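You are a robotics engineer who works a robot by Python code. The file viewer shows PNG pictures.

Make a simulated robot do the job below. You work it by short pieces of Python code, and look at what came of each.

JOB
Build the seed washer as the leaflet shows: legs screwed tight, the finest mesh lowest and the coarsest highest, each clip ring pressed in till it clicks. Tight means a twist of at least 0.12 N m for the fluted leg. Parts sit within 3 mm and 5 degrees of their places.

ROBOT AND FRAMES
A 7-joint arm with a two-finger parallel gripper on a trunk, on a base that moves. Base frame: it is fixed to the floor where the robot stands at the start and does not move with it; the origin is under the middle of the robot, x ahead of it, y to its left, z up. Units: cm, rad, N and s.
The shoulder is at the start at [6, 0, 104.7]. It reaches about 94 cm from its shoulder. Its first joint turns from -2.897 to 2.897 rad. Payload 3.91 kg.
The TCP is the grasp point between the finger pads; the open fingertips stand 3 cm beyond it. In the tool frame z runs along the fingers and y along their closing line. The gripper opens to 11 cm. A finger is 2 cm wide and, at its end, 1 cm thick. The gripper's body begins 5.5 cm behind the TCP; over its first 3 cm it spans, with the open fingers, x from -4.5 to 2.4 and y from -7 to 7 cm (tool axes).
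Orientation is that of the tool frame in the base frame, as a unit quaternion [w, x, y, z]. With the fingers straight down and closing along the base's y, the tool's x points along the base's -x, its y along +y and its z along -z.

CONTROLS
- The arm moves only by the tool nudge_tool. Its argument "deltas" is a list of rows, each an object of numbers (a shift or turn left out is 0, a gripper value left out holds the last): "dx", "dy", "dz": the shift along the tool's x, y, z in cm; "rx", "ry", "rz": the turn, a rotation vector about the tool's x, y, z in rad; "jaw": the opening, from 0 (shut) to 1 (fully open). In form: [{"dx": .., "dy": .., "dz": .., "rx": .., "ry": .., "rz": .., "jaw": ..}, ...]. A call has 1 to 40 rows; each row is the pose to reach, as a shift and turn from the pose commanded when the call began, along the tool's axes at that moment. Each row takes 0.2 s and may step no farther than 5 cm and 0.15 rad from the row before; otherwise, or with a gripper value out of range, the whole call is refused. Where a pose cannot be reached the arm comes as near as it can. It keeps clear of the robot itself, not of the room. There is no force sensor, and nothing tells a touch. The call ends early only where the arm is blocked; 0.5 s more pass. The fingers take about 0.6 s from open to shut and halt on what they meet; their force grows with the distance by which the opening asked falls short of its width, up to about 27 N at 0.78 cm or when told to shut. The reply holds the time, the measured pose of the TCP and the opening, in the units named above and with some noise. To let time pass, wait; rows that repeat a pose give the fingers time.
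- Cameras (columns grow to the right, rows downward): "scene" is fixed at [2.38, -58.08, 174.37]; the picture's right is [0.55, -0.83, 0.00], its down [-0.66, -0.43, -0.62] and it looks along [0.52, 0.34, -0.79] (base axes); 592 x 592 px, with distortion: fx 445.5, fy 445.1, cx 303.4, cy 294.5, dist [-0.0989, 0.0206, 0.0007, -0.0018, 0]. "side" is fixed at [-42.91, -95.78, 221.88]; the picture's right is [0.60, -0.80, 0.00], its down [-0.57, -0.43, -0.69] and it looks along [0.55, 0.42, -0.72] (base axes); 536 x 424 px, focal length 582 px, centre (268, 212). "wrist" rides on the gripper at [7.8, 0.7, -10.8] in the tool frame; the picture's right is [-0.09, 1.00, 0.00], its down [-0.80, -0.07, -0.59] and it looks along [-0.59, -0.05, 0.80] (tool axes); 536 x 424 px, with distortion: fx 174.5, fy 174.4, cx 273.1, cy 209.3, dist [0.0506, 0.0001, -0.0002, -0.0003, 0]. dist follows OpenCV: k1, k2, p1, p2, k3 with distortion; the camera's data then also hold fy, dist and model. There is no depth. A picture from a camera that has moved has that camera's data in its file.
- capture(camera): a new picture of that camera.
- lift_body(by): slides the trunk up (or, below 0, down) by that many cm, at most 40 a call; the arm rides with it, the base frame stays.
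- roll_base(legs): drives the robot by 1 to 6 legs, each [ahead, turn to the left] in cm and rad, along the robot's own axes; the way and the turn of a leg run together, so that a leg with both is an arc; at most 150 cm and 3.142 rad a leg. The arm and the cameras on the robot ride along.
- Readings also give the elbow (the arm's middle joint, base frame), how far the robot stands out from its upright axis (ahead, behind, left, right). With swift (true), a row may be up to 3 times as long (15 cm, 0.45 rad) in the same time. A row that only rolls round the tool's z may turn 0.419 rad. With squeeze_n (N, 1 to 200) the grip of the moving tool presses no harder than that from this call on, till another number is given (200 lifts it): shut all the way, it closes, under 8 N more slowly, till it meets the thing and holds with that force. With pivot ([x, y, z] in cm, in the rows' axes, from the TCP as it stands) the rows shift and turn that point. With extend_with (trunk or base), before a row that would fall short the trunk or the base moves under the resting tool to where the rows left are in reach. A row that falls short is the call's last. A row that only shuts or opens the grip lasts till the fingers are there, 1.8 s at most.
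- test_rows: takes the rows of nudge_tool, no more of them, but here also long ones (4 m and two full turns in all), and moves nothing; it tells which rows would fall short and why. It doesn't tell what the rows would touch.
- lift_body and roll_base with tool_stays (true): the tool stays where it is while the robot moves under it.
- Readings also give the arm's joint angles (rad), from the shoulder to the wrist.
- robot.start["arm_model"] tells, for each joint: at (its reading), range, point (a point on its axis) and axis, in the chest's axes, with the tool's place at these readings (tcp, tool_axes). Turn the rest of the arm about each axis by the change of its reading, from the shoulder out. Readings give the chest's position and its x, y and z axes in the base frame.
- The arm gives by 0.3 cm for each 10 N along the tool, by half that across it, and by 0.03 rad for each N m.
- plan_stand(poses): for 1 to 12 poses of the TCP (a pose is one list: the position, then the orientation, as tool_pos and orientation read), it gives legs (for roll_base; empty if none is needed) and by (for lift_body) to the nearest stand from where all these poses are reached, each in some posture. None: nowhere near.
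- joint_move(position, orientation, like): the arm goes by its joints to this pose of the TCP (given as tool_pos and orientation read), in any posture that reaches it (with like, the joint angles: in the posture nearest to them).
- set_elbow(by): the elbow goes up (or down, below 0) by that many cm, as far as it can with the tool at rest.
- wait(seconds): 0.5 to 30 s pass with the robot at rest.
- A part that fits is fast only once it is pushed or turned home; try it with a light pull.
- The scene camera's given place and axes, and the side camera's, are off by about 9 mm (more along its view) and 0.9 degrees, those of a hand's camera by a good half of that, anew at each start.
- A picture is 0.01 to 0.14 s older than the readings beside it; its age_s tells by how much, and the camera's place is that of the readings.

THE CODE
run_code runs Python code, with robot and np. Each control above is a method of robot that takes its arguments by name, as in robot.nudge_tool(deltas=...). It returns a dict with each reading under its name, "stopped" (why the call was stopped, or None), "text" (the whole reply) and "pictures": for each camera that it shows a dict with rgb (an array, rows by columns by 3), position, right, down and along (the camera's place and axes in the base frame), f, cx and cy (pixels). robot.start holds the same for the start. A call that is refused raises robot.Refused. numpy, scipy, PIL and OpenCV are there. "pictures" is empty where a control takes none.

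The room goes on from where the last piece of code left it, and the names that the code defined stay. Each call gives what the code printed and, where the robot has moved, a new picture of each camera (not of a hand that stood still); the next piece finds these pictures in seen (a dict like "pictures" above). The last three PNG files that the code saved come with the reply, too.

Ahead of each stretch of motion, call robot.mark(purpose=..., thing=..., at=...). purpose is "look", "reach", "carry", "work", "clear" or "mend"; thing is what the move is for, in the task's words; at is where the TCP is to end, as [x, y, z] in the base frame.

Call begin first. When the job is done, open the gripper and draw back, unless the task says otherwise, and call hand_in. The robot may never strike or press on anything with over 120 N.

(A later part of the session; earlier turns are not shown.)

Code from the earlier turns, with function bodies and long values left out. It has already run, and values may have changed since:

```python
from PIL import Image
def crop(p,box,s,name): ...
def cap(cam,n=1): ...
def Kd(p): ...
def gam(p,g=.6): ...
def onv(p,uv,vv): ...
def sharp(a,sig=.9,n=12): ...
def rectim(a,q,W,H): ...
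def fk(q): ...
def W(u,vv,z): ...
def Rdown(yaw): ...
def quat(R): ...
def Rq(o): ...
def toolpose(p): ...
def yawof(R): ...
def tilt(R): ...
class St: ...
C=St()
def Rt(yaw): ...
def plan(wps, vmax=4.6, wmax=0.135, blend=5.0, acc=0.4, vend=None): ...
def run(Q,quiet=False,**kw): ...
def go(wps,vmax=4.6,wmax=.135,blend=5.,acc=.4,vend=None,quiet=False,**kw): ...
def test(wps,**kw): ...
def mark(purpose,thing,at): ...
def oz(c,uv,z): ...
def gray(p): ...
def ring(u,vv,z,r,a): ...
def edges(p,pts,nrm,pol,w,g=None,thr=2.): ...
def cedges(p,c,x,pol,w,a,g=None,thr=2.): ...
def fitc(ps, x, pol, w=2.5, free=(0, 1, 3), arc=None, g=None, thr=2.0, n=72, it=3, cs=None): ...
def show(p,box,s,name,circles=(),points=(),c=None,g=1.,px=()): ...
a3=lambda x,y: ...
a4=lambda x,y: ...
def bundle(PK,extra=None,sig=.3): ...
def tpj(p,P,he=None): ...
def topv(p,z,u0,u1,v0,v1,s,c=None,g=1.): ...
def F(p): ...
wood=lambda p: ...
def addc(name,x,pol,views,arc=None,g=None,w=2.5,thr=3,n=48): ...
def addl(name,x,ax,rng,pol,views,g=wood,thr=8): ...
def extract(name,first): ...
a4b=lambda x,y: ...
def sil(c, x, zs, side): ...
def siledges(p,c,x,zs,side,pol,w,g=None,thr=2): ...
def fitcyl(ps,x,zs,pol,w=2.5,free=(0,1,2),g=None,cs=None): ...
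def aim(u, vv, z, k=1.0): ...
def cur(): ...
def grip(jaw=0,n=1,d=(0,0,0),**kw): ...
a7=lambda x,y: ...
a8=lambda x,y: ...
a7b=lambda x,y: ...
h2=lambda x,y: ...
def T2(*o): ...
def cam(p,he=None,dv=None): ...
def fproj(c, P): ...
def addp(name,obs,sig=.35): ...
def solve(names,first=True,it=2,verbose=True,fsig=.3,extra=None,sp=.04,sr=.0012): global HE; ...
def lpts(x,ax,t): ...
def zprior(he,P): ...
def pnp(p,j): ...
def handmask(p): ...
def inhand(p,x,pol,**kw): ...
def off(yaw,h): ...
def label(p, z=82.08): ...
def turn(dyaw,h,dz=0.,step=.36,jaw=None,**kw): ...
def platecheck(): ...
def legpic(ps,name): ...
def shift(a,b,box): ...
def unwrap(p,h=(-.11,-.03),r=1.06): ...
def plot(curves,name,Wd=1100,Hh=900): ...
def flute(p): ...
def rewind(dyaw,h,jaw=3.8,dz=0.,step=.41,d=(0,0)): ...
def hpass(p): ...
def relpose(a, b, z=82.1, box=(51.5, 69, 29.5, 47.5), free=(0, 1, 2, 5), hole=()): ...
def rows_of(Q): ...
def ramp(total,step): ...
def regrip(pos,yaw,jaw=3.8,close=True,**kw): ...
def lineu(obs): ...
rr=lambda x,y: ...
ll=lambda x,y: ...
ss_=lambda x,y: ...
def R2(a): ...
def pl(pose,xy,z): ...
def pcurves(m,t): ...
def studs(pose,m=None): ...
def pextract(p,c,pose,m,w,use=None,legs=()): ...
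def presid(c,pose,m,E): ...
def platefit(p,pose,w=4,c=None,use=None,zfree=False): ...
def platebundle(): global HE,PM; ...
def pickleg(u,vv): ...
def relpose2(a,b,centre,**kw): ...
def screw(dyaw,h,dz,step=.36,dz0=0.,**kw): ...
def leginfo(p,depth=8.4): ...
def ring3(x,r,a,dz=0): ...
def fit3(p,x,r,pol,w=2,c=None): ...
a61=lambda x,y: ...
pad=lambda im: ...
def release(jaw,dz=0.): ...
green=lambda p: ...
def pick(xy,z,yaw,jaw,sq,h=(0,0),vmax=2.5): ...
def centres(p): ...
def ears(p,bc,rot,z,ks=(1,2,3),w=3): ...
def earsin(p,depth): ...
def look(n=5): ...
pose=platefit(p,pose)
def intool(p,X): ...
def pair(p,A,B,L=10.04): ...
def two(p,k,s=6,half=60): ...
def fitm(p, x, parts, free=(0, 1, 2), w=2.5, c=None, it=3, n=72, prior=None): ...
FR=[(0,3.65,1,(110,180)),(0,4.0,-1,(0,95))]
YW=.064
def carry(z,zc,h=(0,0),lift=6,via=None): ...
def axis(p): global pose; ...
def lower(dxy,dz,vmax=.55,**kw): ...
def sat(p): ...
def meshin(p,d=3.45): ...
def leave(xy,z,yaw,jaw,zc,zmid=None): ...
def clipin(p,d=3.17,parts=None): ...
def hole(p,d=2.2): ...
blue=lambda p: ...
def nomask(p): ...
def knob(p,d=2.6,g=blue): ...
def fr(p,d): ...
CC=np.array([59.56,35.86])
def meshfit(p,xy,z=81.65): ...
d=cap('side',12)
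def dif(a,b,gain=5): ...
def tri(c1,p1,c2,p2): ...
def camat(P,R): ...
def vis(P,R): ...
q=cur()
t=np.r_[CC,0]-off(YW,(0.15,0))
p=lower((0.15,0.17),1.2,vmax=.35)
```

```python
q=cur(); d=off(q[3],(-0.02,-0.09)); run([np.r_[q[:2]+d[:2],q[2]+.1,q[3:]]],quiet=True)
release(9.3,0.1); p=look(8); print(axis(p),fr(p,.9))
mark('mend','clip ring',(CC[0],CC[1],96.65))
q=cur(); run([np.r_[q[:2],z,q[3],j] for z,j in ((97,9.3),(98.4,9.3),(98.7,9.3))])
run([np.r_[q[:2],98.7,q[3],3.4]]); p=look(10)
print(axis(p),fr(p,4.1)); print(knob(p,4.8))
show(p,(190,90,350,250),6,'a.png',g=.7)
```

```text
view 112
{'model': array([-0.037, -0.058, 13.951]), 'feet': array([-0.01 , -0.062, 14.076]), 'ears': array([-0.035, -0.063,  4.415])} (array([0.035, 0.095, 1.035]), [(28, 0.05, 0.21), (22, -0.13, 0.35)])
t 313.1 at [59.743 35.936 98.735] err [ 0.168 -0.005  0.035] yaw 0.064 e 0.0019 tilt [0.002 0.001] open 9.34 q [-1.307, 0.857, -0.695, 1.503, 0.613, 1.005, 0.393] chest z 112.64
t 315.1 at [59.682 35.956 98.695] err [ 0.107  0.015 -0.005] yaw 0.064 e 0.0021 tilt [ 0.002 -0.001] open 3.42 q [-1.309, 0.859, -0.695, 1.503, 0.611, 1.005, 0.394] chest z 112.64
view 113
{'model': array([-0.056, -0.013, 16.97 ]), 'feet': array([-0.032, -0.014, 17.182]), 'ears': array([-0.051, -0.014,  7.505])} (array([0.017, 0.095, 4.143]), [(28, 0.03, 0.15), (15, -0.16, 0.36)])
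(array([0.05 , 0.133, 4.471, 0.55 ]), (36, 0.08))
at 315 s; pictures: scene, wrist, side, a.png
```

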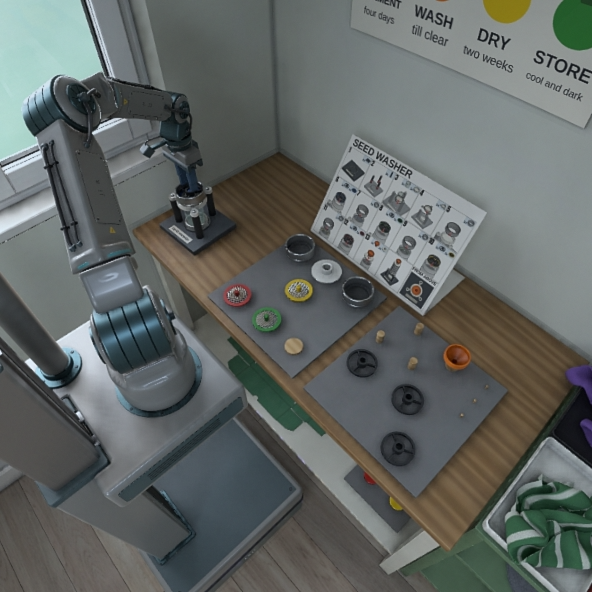

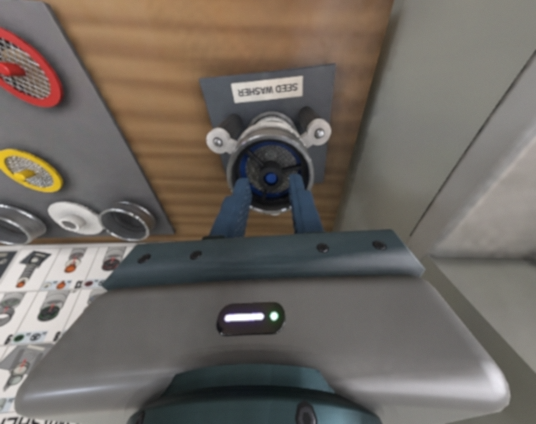

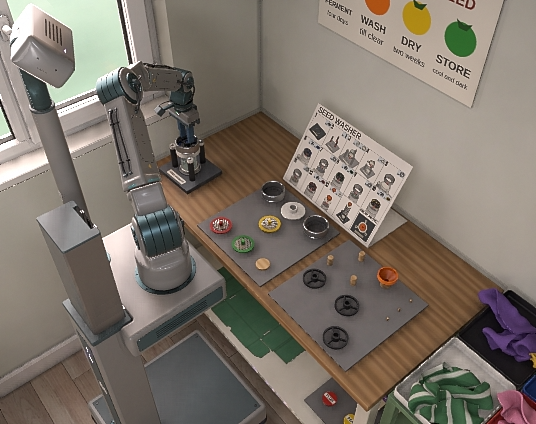

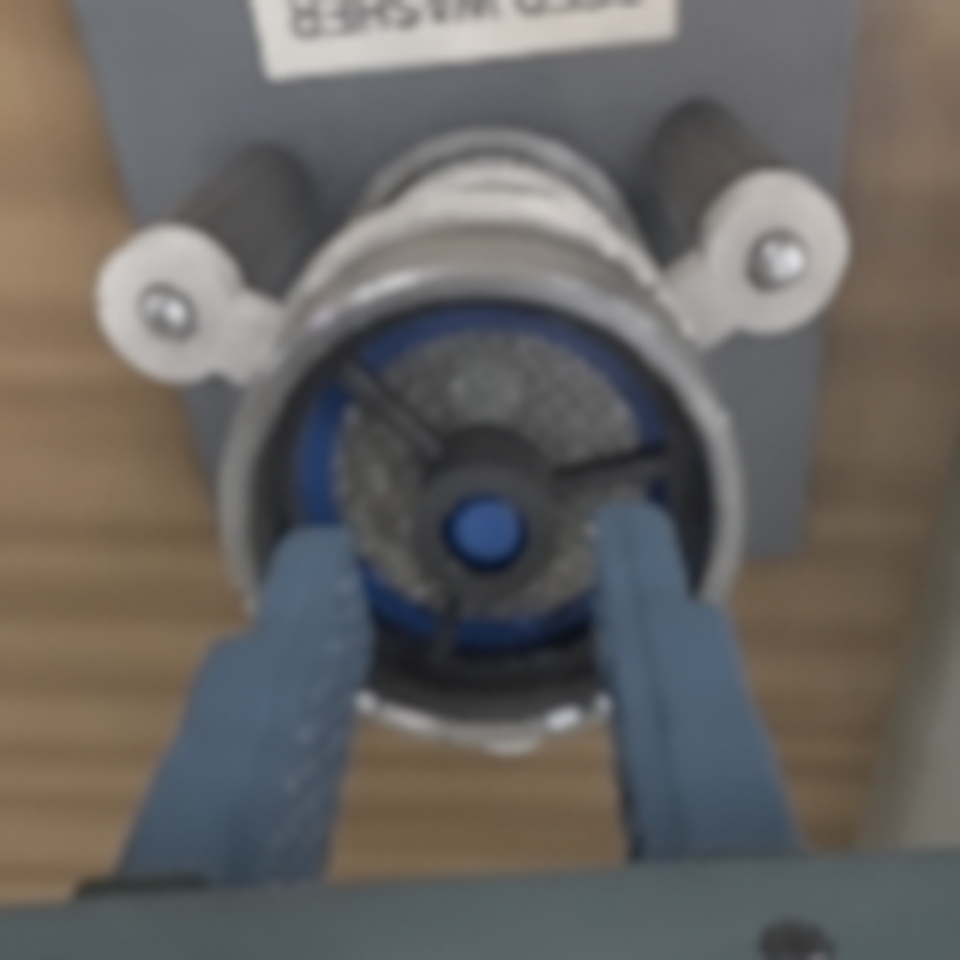

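```python
q=cur(); d=off(q[3],(-0.05,0.03))
run([np.r_[q[:2]+d[:2],z,q[3],3.4] for z in (98.1,97.2,96.65)],quiet=True)
grip(0,squeeze_n=200); p=look(8); print(axis(p),fr(p,2.0),knob(p))
q=cur(); run([np.r_[q[:2],z,q[3:]] for z in (96.3,95.9,95.6)]); p=look(8); print(axis(p),fr(p,2.0),knob(p))
run([np.r_[q[:2],z,q[3:]] for z in (96.2,96.7,96.95)]); p=look(8); print(axis(p),fr(p,2.0),knob(p))
show(p,(190,90,350,250),6,'a.png',g=.7)
```

```text
t 316.6 at [59.856 35.939 96.697] err [ 0.234 -0.035  0.047] yaw 0.064 e 0.0001 tilt [ 0.002 -0.002] open 2.27 q [-1.295, 0.887, -0.674, 1.506, 0.625, 0.97, 0.386] chest z 112.64
view 114
{'model': array([ 0.068, -0.012, 14.967]), 'feet': array([ 0.096, -0.01 , 15.106]), 'ears': array([ 0.071, -0.039,  5.495])} (array([0.248, 0.   , 1.874]), [(28, -0.04, 0.17), (20, 0.08, 0.24)]) (array([0.055, 0.012, 2.775, 0.55 ]), (36, 0.11))
t 317.5 at [59.779 35.964 96.703] err [ 0.156 -0.01   1.103] yaw 0.064 e 0.0041 tilt [0.003 0.003] open 2.28 q [-1.29, 0.89, -0.668, 1.503, 0.627, 0.967, 0.384] chest z 112.7
view 115
{'model': array([ 0.106, -0.069, 14.964]), 'feet': array([ 0.128, -0.066, 15.056]), 'ears': array([ 0.086, -0.05 ,  5.399])} (array([0.245, 0.012, 1.816]), [(28, -0.02, 0.15), (20, -0.01, 0.34)]) (array([0.058, 0.01 , 2.732, 0.55 ]), (36, 0.09))
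t 318.5 at [59.894 35.956 97.017] err [ 0.271 -0.018  0.067] yaw 0.064 e 0.0009 tilt [ 0.001 -0.001] open 2.27 q [-1.304, 0.888, -0.689, 1.503, 0.635, 0.983, 0.38] chest z 112.76
view 116
{'model': array([ 0.04 , -0.075, 15.291]), 'feet': array([ 0.056, -0.062, 15.455]), 'ears': array([ 0.044, -0.083,  5.818])} (array([0.243, 0.013, 1.808]), [(28, -0.02, 0.12), (20, 0.01, 0.28)]) (array([0.052, 0.003, 2.745, 0.55 ]), (36, 0.09))
at 318 s; pictures: scene, wrist, side, a.png
```

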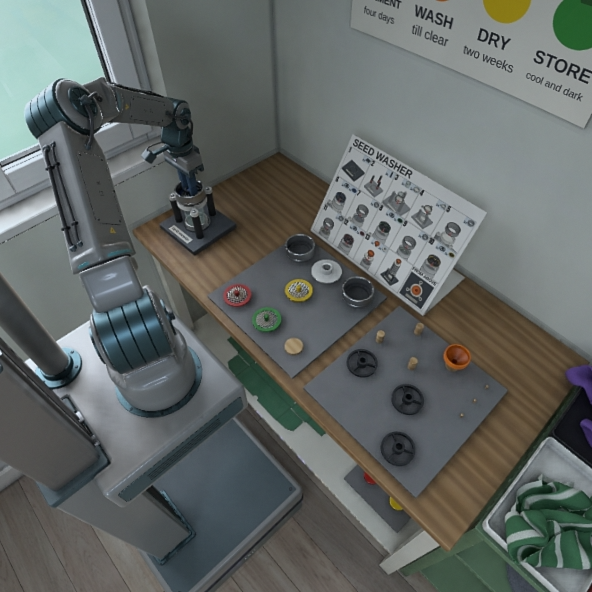

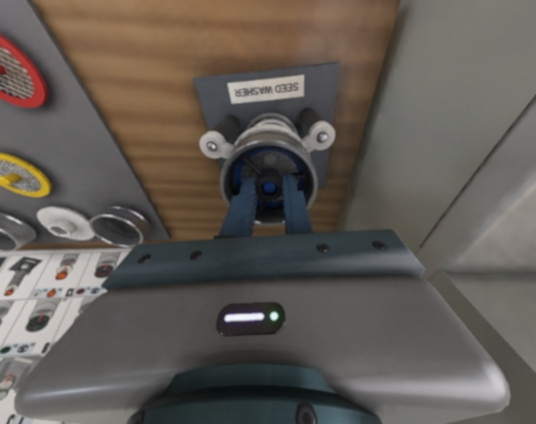

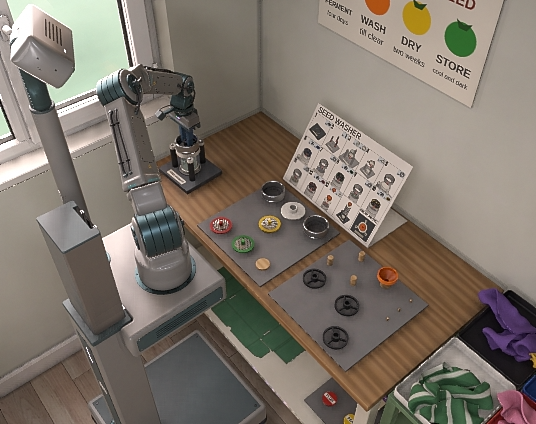

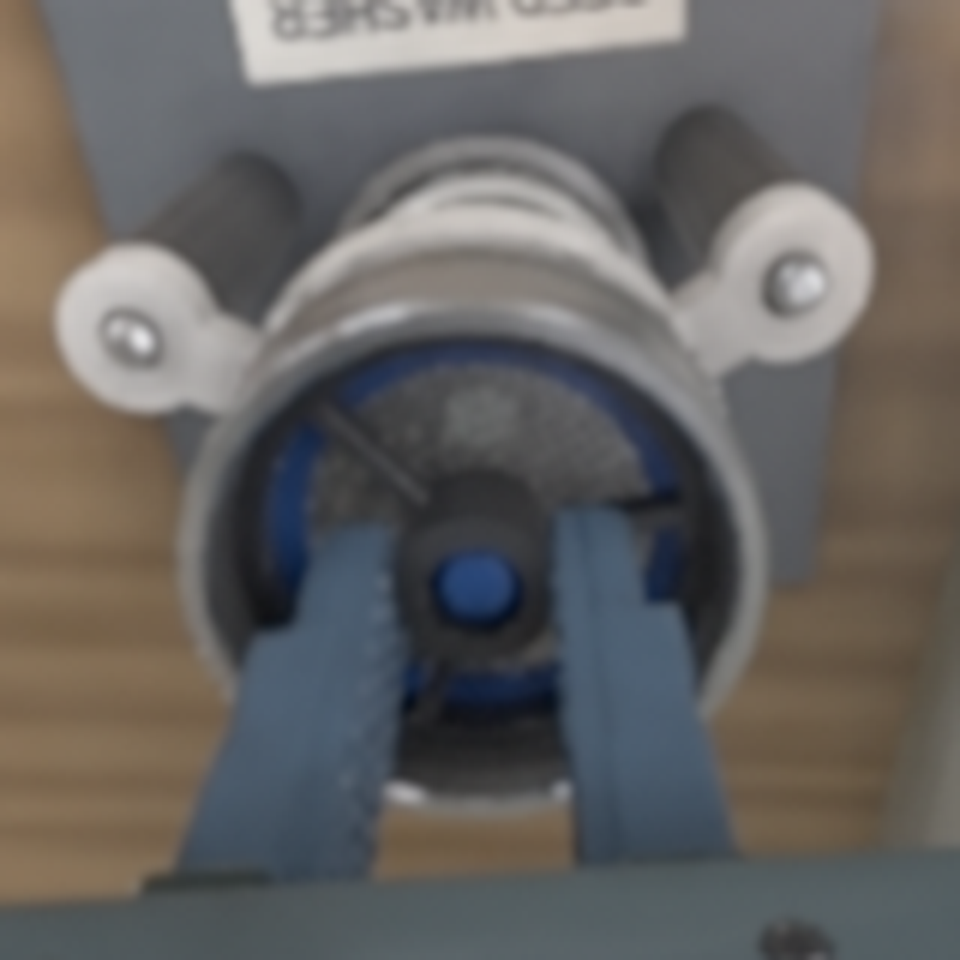

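```python
p=lower((-0.12,-0.05),0.6,vmax=.3); print(axis(p),fr(p,1.9))
def smooth(Q,q0,T=.5):
    P=np.vstack([q0,Q]); t=np.arange(len(P))*.2; tt=np.arange(0,t[-1]+1,.02); X=np.array([np.interp(tt,t,P[:,j]) for j in range(5)]).T
    n=int(T/.02); Y=np.array([np.convolve(np.r_[[X[0,j]]*(n-1),X[:,j]],np.ones(n)/n,'valid') for j in range(5)]).T; Y[:,4]=X[:,4]; return Y
def clearance(Q,q0,ztop):
    Y=smooth(Q,q0); lat=np.linalg.norm(Y[:,:2]-q0[:2],axis=1)+np.maximum(q0[4]-Y[:,4],0)/2; k=np.argmax(lat>.3); m=(lat>.3)&(np.linalg.norm(Y[:,:2]-q0[:2],axis=1)<12)
    return round(float(Y[m,2].min()-3-ztop),2)
def leavepath(xy,z,yaw,jaw,ztop,zmid=None):
    q=cur(); zc=ztop+10; zmid=zmid or z+5
    return [(q[0],q[1],zc),(q[0]+(xy[0]-q[0])*.15,q[1]-14,zc),(xy[0],xy[1],zmid,yaw,jaw),(xy[0],xy[1],z,yaw,jaw)],[2.5,7,3.5]
def leave(xy,z,yaw,jaw,ztop,zmid=None):
    w,b=leavepath(xy,z,yaw,jaw,ztop,zmid); Q=plan(w,blend=b); c=clearance(Q,cur(),ztop); print('tip clearance',c); assert c>1.2
    run(Q); return look(12)
# the path of the mishap, replayed on paper
sv=(C.p.copy(),C.jaw); C.p=W(59.72,35.76,98.1); C.jaw=9.3; q=cur()
Q=plan([(q[0],q[1],102.5),(q[0]-1.1,q[1]-12,102.5,None,3),(52.3,-4.4,92,0,3),(52.3,-4.4,88.2,0,3)],blend=[1.5,8,3.5]); print(Q[:4],'old',clearance(Q,q,97.3))
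w,b=leavepath((52.3,-4.4),88.2,0,3,97.3); Q=plan(w,blend=b); print(Q[:5],'new',clearance(Q,q,97.3))
C.p,C.jaw=sv; print(cur())
```

```text
t 319.3 at [60.01  36.064 96.759] err [0.264 0.132 0.409] yaw 0.064 e 0.0027 tilt [0.003 0.001] open 2.27 q [-1.299, 0.895, -0.684, 1.499, 0.639, 0.976, 0.377] chest z 112.78
view 117
{'model': array([ 0.259, -0.086, 15.023]), 'feet': array([ 0.295, -0.085, 15.049]), 'ears': array([ 0.213, -0.069,  5.38 ])} (array([0.25 , 0.006, 1.808]), [(28, -0.02, 0.18), (20, 0.05, 0.21)])
[[ 59.72   35.76   99.842   0.064   9.3  ]
 [ 59.593  34.374 102.498   0.064   8.573]
 [ 59.195  30.038 102.5     0.064   6.296]
 [ 58.697  25.725 102.212   0.062   4.438]] old -1.18
[[ 59.72   35.76   99.933   0.064   9.3  ]
 [ 59.72   35.76  103.6     0.064   9.3  ]
 [ 59.575  33.938 107.247   0.064   9.3  ]
 [ 59.212  29.372 107.3     0.064   9.3  ]
 [ 58.771  24.823 107.034   0.063   9.181]] new 2.31
[59.746 35.932 96.35   0.064  0.   ]
at 319 s; pictures: scene, wrist, side
```

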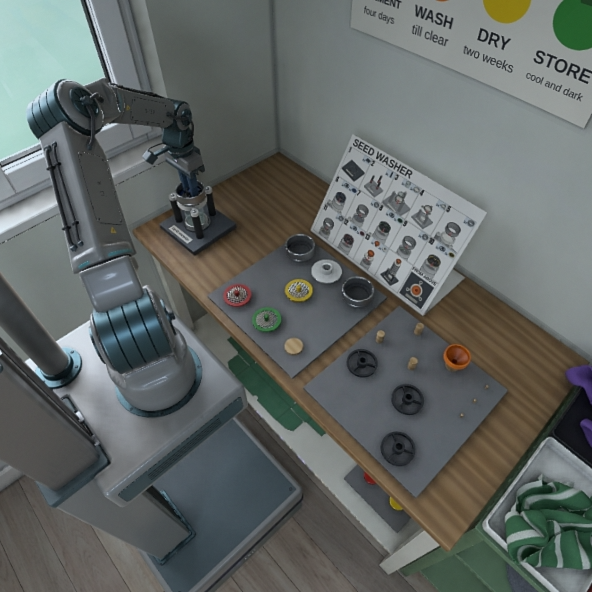

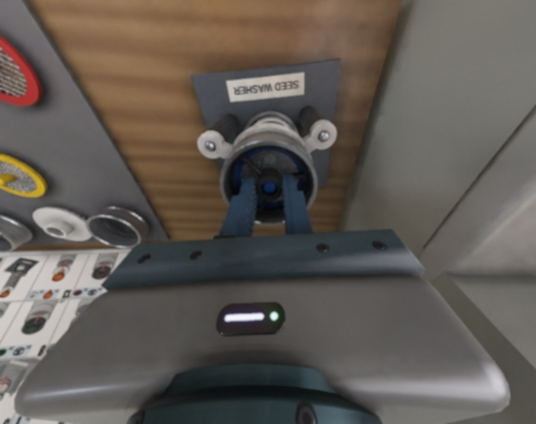

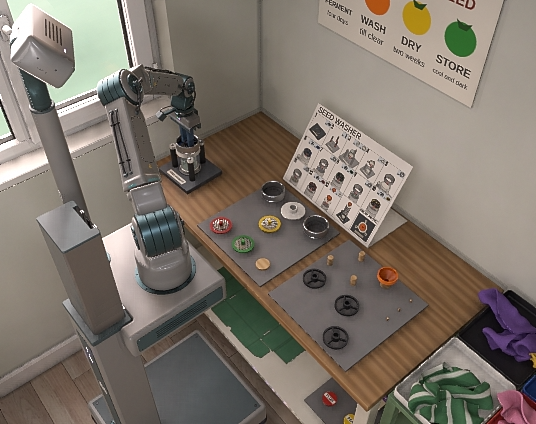

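```python
mark('clear','clip ring',(CC[0],CC[1],104.6))
release(3.2,0.25); p=look(6); print(axis(p),fr(p,1.9))
mark('reach','frame',(74.9,-14.1,84.9))
p=leave((74.8,-14.2),89.0,0,9.5,94.6)
x=fitm(p,(74.9,-14.1,83.9),FR,w=4); x=fitm(p,x,FR); print(x,fitm.q,intool(p,x))
show(p,(195,95,345,235),7,'a.png',g=.7,circles=[(*x,3.65),(*x,4.0)])
def tower(name='b.png'):
    s=cap('scene',4); d=cap('side',4)
    Image.fromarray(np.hstack([np.array(crop(gam(s,.7),(145,135,245,260),5,name)),np.array(crop(gam(d,.7),(145,85,245,210),5,name))])).save(name)
tower()
```

```text
view 118
{'model': array([ 0.219, -0.086, 15.053]), 'feet': array([ 0.261, -0.099, 15.047]), 'ears': array([ 0.194, -0.018,  5.419])} (array([0.309, 0.099, 1.852]), [(28, -0.03, 0.14), (21, 0.13, 0.41)])
tip clearance 2.7
t 324.0 at [ 74.886 -14.064  88.897] err [ 0.086  0.136 -0.103] yaw 0.000 e 0.0045 tilt [-0.002 -0.   ] open 9.45 q [-0.325, 0.904, -0.6, 1.751, 0.733, 0.73, -0.661] chest z 112.71
view 119
[ 74.9   -14.267  83.924] [(28, 0.02, 0.14), (38, -0.03, 0.35)] [-0.022 -0.202  4.972]
at 324 s; pictures: scene, wrist, side, a.png, b.png
```

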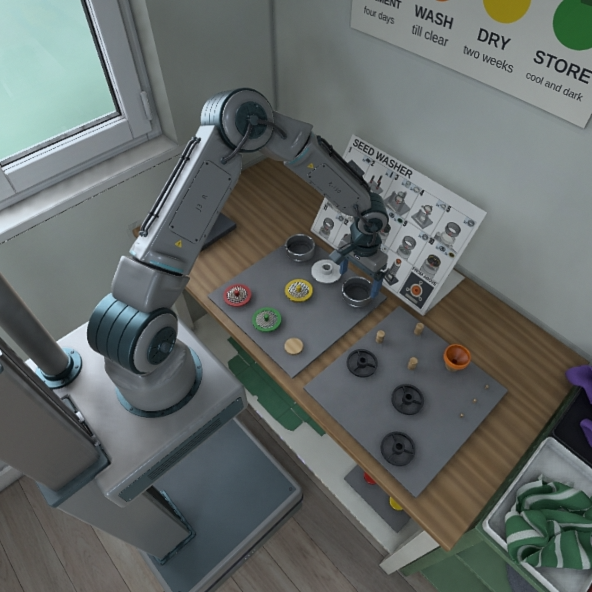

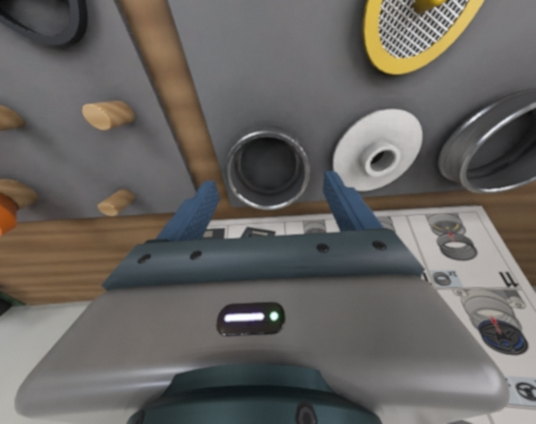

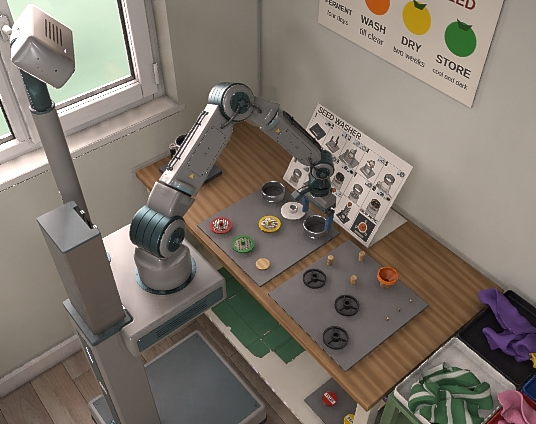

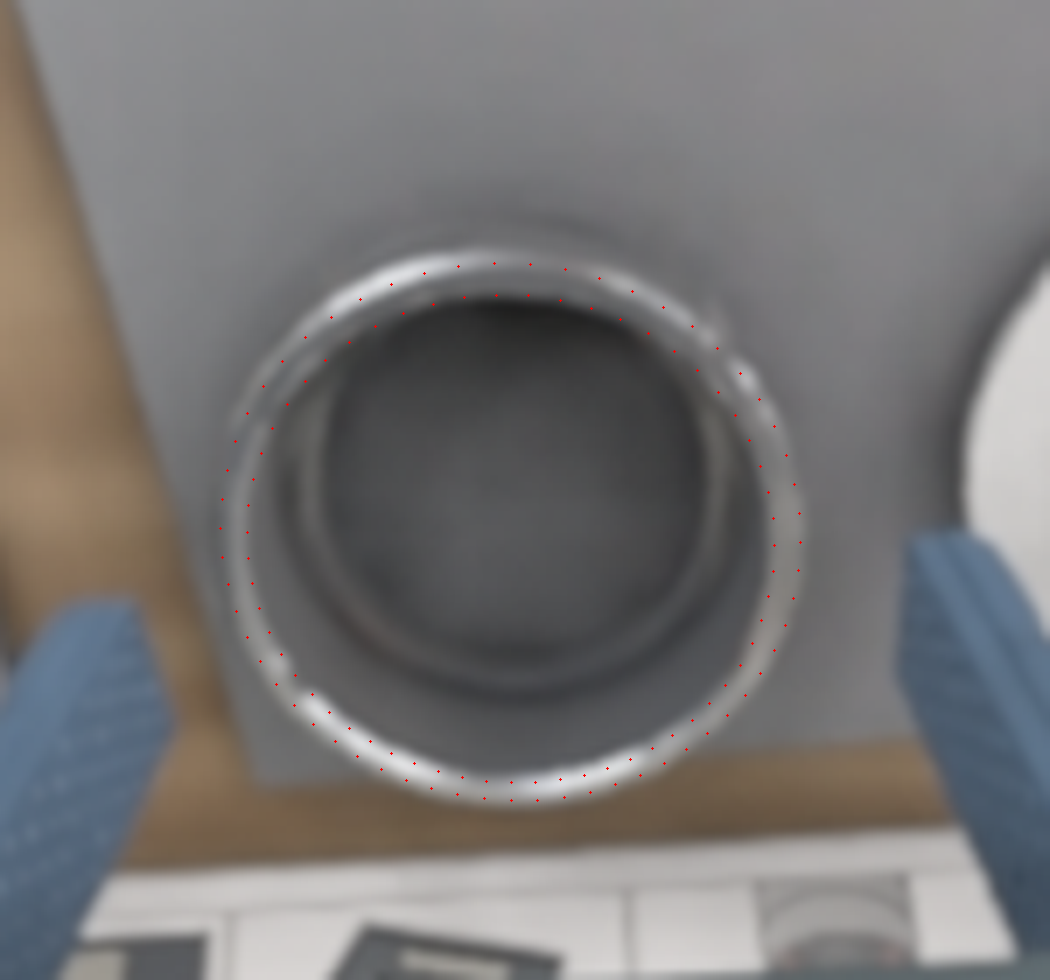

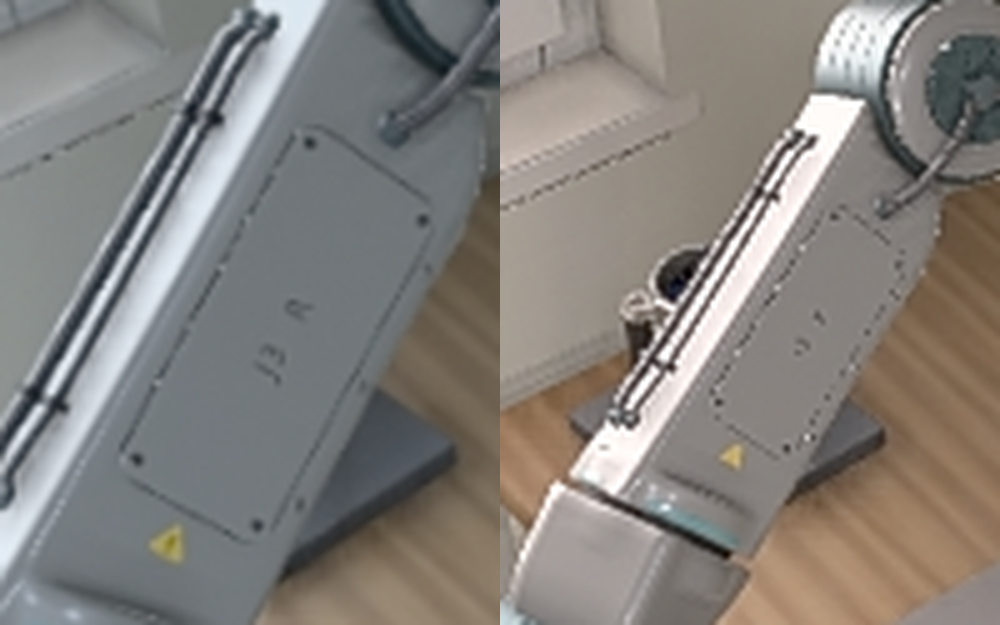

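```python
p=pick(x[:2],84.9,0,9.5,20); h=fr(p,1.0); print(h)
assert abs(C.r['opening']-8.14)<.1 and abs(h[0][2]-.95)<.3
mark('carry','frame',(CC[0],CC[1],98.2))
p=carry(99.4,102.5,h=(h[0][0]+.03,0),lift=9)
print(axis(p)); print(fr(p,.9))
show(p,(190,90,350,250),6,'a.png',g=.7)
```

```text
t 326.0 at [ 74.876 -14.041  84.93 ] err [ 0.062  0.362 -0.073] yaw 0.000 e 0.0037 tilt [-0.003 -0.001] open 8.15 q [-0.295, 0.981, -0.559, 1.731, 0.789, 0.672, -0.703] chest z 112.8
view 120
(array([0.116, 0.026, 0.938]), [(28, 0.06, 0.18), (17, 0.0, 0.19)])
t 329.8 at [60.233 36.124 99.381] err [ 0.527  0.255 -0.019] yaw 0.064 e -0.0003 tilt [ 0.001 -0.003] open 8.12 q [-1.307, 0.859, -0.707, 1.482, 0.613, 1.03, 0.398] chest z 112.56
view 121
{'model': array([ 0.273, -0.169, 17.663]), 'feet': array([ 0.301, -0.204, 17.88 ]), 'ears': array([ 0.277, -0.103,  8.188])}
(array([0.113, 0.071, 1.031]), [(27, 0.03, 0.26), (18, 0.0, 0.17)])
at 330 s; pictures: scene, wrist, side, a.png
```

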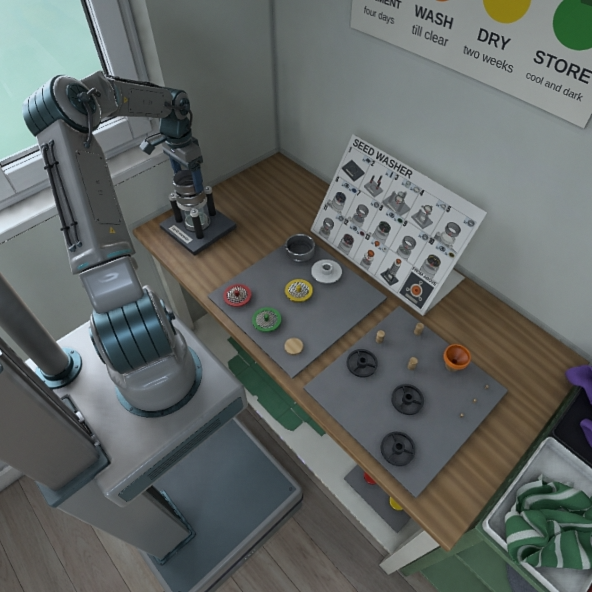

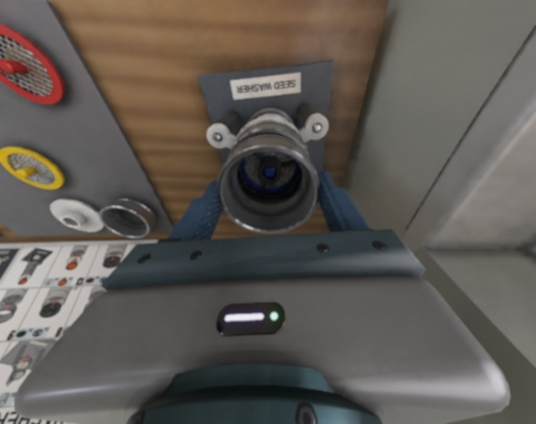

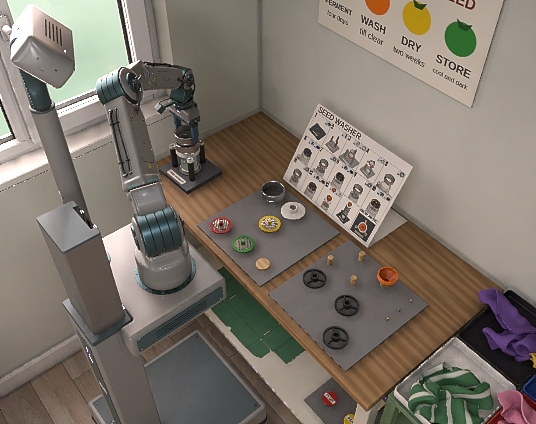

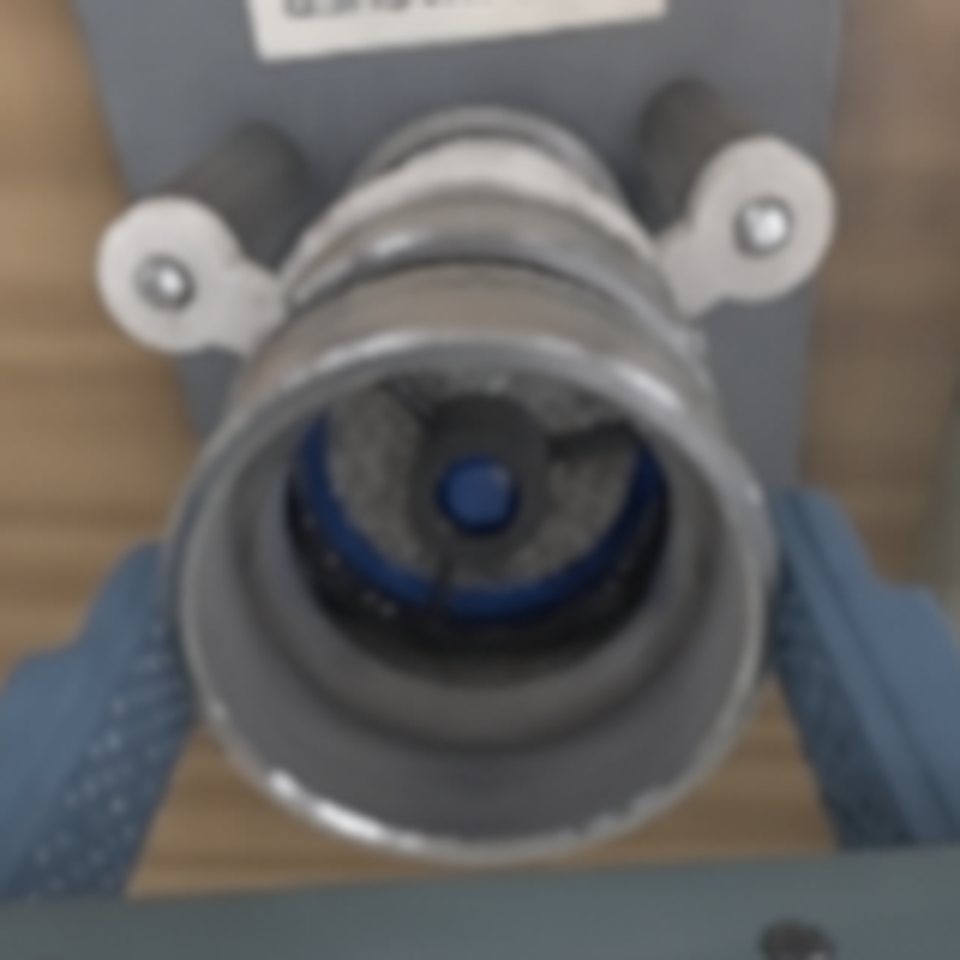

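```python
p=lower((0.09,-0.08),1.4,vmax=.4)
print(axis(p)); print(fr(p,.9))
show(p,(190,90,350,250),6,'a.png',g=.7)
```

```text
t 330.9 at [59.829 35.835 98.408] err [0.208 0.051 0.408] yaw 0.064 e -0.0027 tilt [-0.002 -0.001] open 8.12 q [-1.304, 0.866, -0.696, 1.499, 0.62, 1.005, 0.391] chest z 112.64
view 122
{'model': array([ 0.039,  0.134, 16.691]), 'feet': array([ 0.07 ,  0.111, 16.85 ]), 'ears': array([0.048, 0.183, 7.232])}
(array([0.095, 0.093, 1.069]), [(25, 0.03, 0.4), (19, -0.01, 0.15)])
at 331 s; pictures: scene, wrist, side, a.png
```

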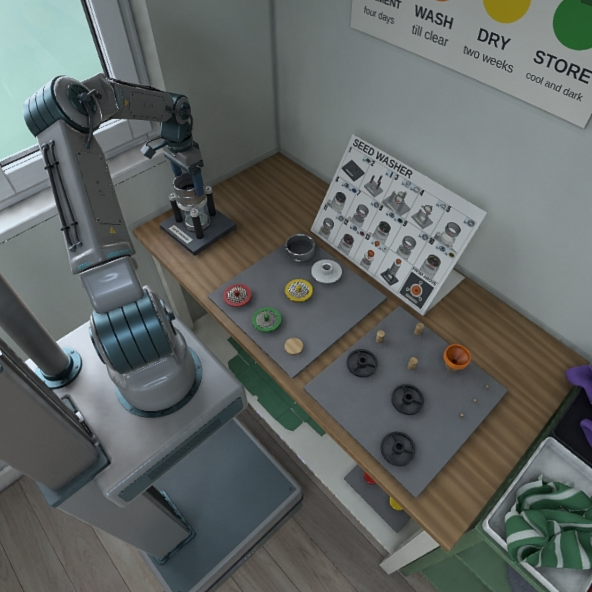

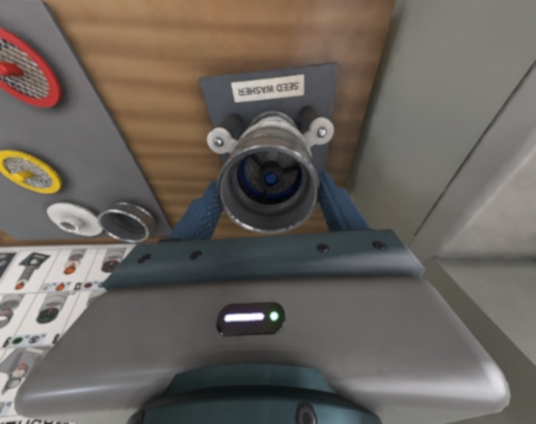

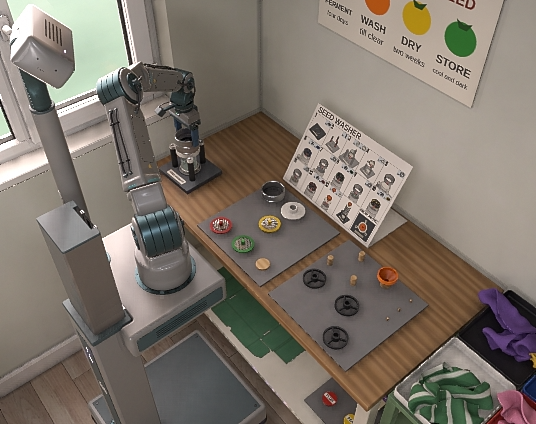

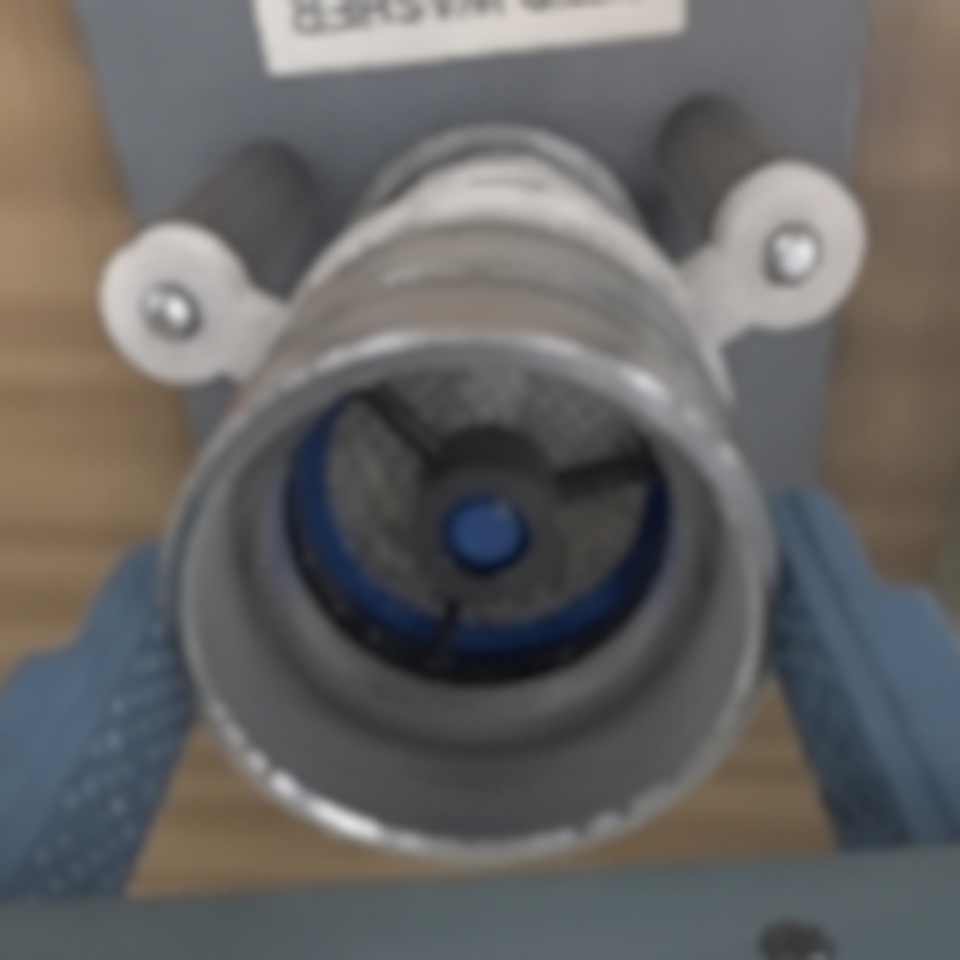

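```python
CC=np.array([59.54,35.91])
mark('clear','frame',(CC[0],CC[1],107.3))
q=cur(); d=off(q[3],(-0.04,0.08)); run([np.r_[q[:2]+d[:2],q[2]+.2,q[3:]]],quiet=True)
release(9.5,0.1); p=look(6); print(axis(p),fr(p,1.0))
mark('reach','green mesh',(52.5,-4.3,85.0))
p=leave((52.35,-4.45),88.2,0,3.0,97.3)
x=meshfit(p,(52.5,-4.3))
show(p,(205,100,335,220),8,'a.png',g=.8,circles=[x,(*x[:3],3.6),(x[0],x[1],x[2]+1.35,.55)])
```

```text
view 123
{'model': array([ 0.015, -0.057, 16.696]), 'feet': array([ 0.042, -0.062, 16.837]), 'ears': array([0.041, 0.022, 7.16 ])} (array([0.085, 0.027, 1.007]), [(27, 0.06, 0.47), (21, -0.01, 0.15)])
tip clearance 2.47
t 335.3 at [52.648 -4.448 88.509] err [0.298 0.002 0.309] yaw 0.000 e 0.0023 tilt [-0.004 -0.001] open 3.04 q [-0.445, 0.572, -0.332, 2.489, 1.021, 0.211, -0.841] chest z 112.65
view 124
inner [52.531 -4.461 81.806  2.69 ] (56, 0.08) [ 0.089 -0.007  6.704] outer [52.552 -4.476 81.743  3.6  ] (54, 0.08)
at 335 s; pictures: scene, wrist, side, a.png
```

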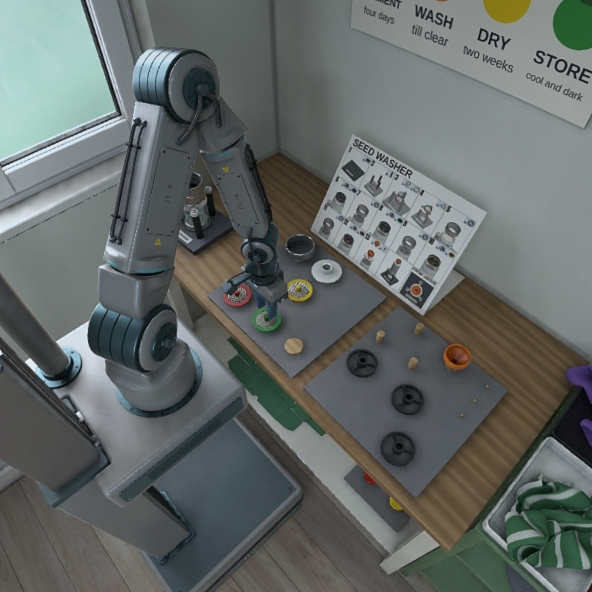

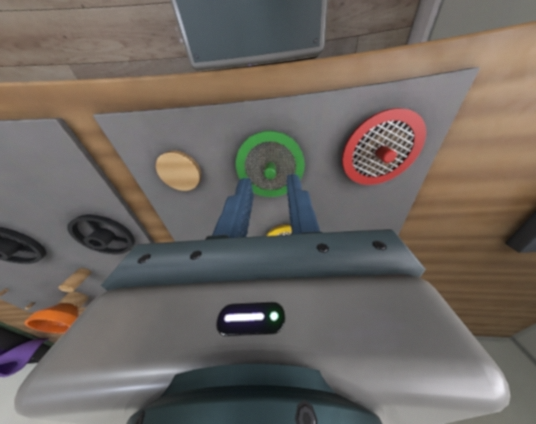

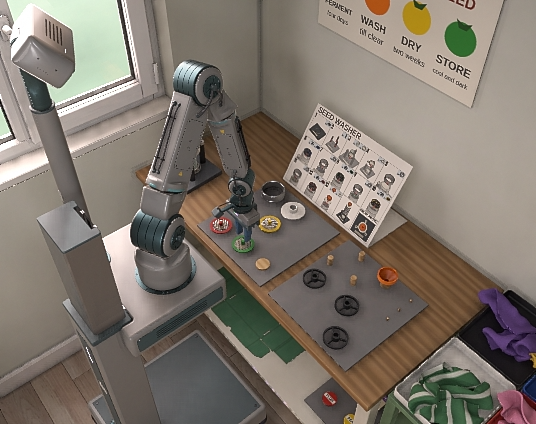

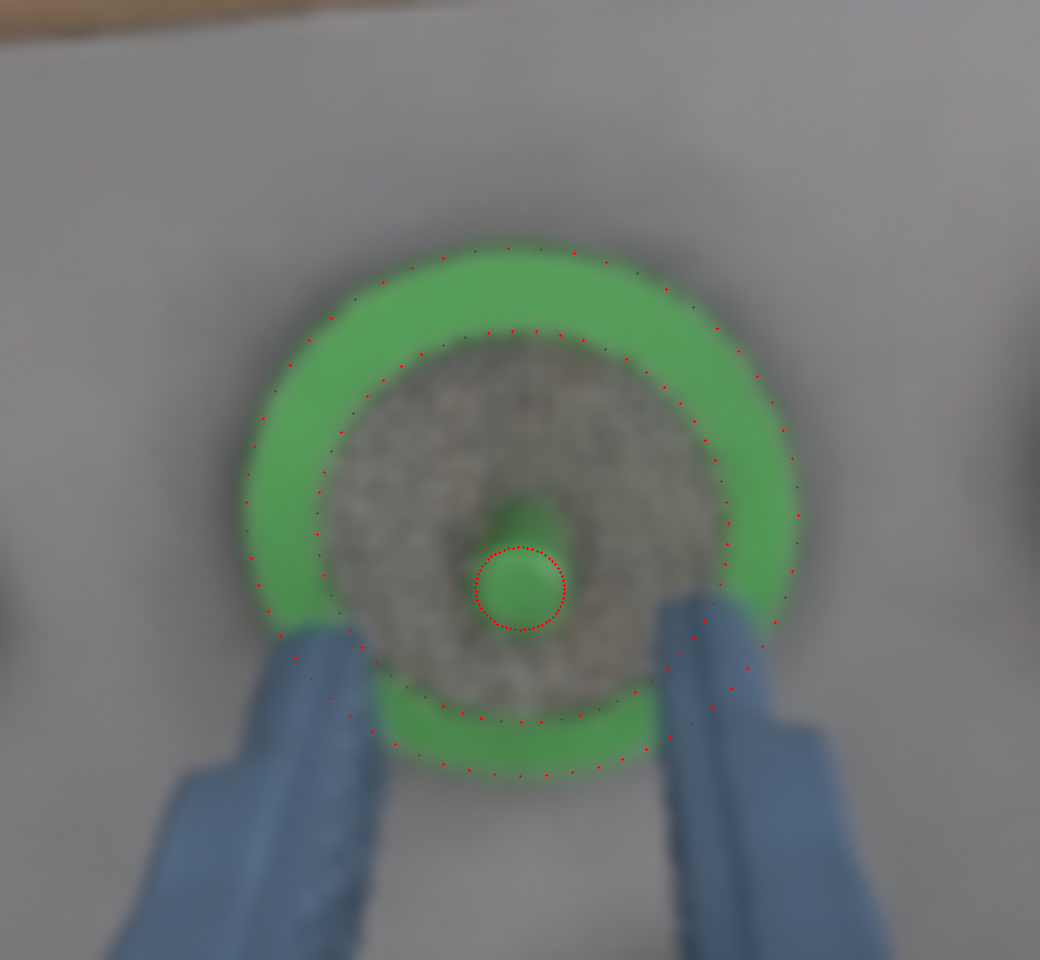

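```python
p=pick(np.array([52.33,-4.48])+C.err[:2],85.0+C.err[2],0,3.0,200); h=meshin(p); print(h)
assert abs(C.r['opening']-1.05)<.1 and abs(h[0][2]-3.4)<.3
mark('carry','green mesh',(CC[0],CC[1],98.8))
p=carry(101.75,104.8,h=(h[0][0],0),lift=9)
print(axis(p)); print(meshin(p))
show(p,(190,90,350,250),6,'a.png',g=.8)
```

```text
t 336.9 at [52.522 -4.214 85.135] err [0.192 0.266 0.135] yaw 0.000 e 0.0026 tilt [-0.002  0.002] open 1.03 q [-0.171, 0.656, -0.03, 2.477, 1.145, 0.024, -0.991] chest z 112.64
view 125
(array([ 0.008, -0.017,  3.366,  2.69 ]), (48, 0.1))
t 340.1 at [ 59.869  35.99  102.035] err [0.321 0.079 0.285] yaw 0.064 e -0.0013 tilt [0.006 0.001] open 1.03 q [-1.34, 0.831, -0.757, 1.478, 0.614, 1.075, 0.4] chest z 112.58
view 126
{'model': array([ 0.122, -0.168, 20.305]), 'feet': array([ 0.181, -0.168, 20.332]), 'ears': array([ 0.077, -0.066, 10.625])}
(array([ 0.003, -0.016,  3.387,  2.69 ]), (47, 0.06))
at 340 s; pictures: scene, wrist, side, a.png
```

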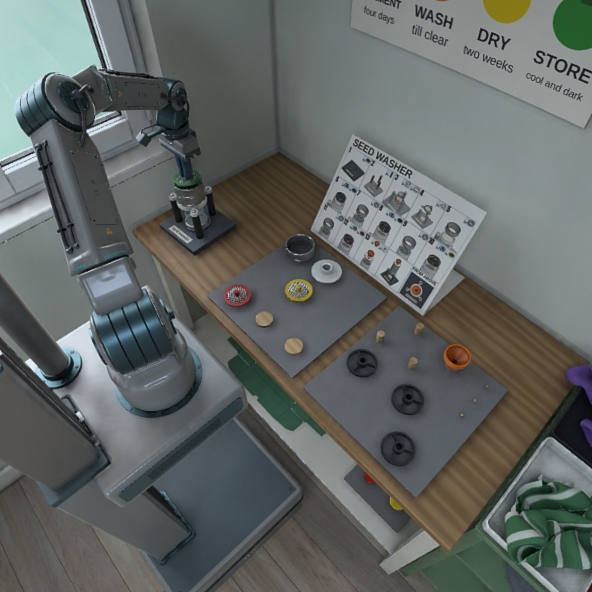

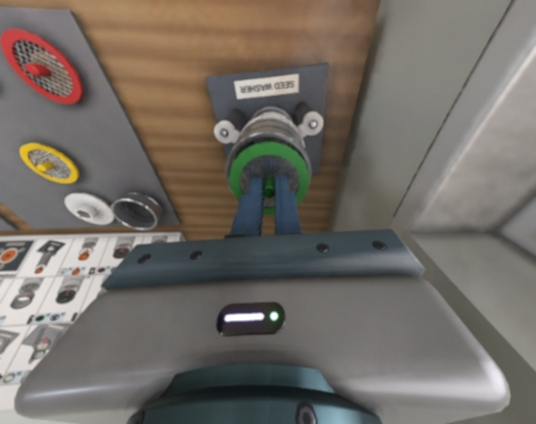

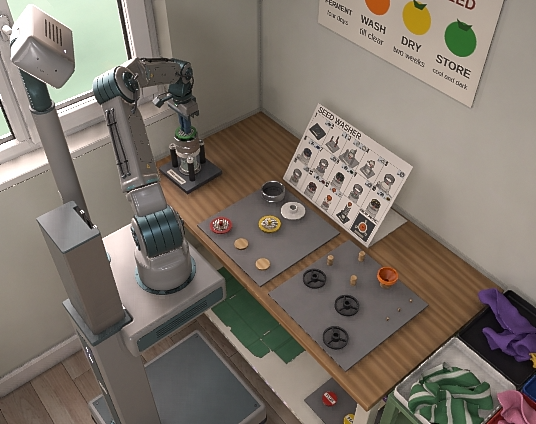

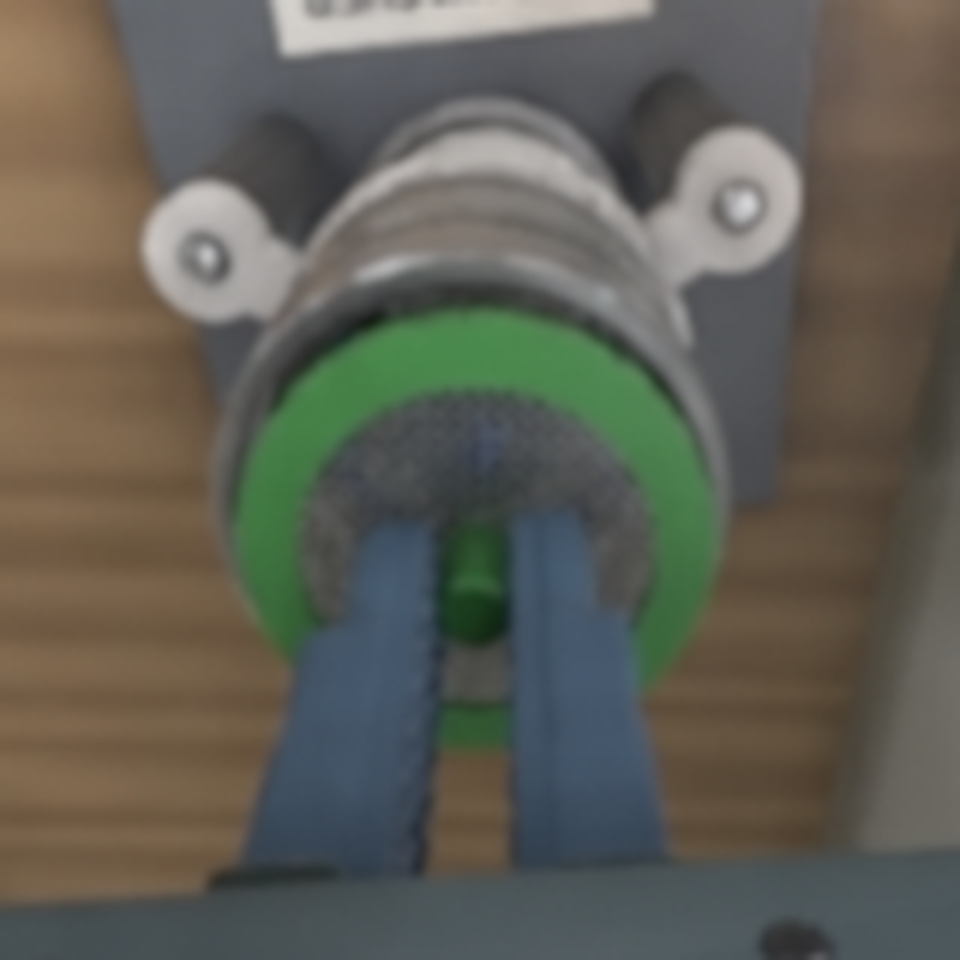

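```python
p=lower((0.04,-0.03),1.3); a=axis(p); m=meshin(p); print(a,m)
e=a['ears']
if abs(m[0][2]-3.38)<.08 and e[2]<9.5 and np.hypot(e[0]-m[0][0],e[1]-m[0][1])<.22:
    p=lower((0.5*(e[0]-m[0][0]),0.5*(e[1]-m[0][1])),e[2]-7.47+.12); print(axis(p),meshin(p))
show(p,(190,90,350,250),6,'a.png',g=.8)
```

```text
t 341.3 at [ 59.852  35.954 100.563] err [0.342 0.076 0.113] yaw 0.064 e -0.0017 tilt [ 0.007 -0.   ] open 1.03 q [-1.335, 0.846, -0.745, 1.491, 0.623, 1.049, 0.393] chest z 112.58
view 127
{'model': array([ 0.109,  0.021, 18.828]), 'feet': array([ 0.127, -0.011, 19.092]), 'ears': array([0.064, 0.079, 9.289])} (array([ 0.007, -0.015,  3.379,  2.69 ]), (47, 0.06))
t 342.7 at [59.763 35.98  98.77 ] err [0.284 0.057 0.259] yaw 0.064 e -0.0044 tilt [ 0.003 -0.001] open 1.03 q [-1.326, 0.869, -0.724, 1.501, 0.637, 1.014, 0.386] chest z 112.58
view 128
{'model': array([-0.035, -0.115, 17.043]), 'feet': array([-0.002, -0.137, 17.128]), 'ears': array([-0.07 , -0.043,  7.429])} (array([0.345, 0.151, 2.776, 2.69 ]), (10, 0.17))
at 343 s; pictures: scene, wrist, side, a.png
```

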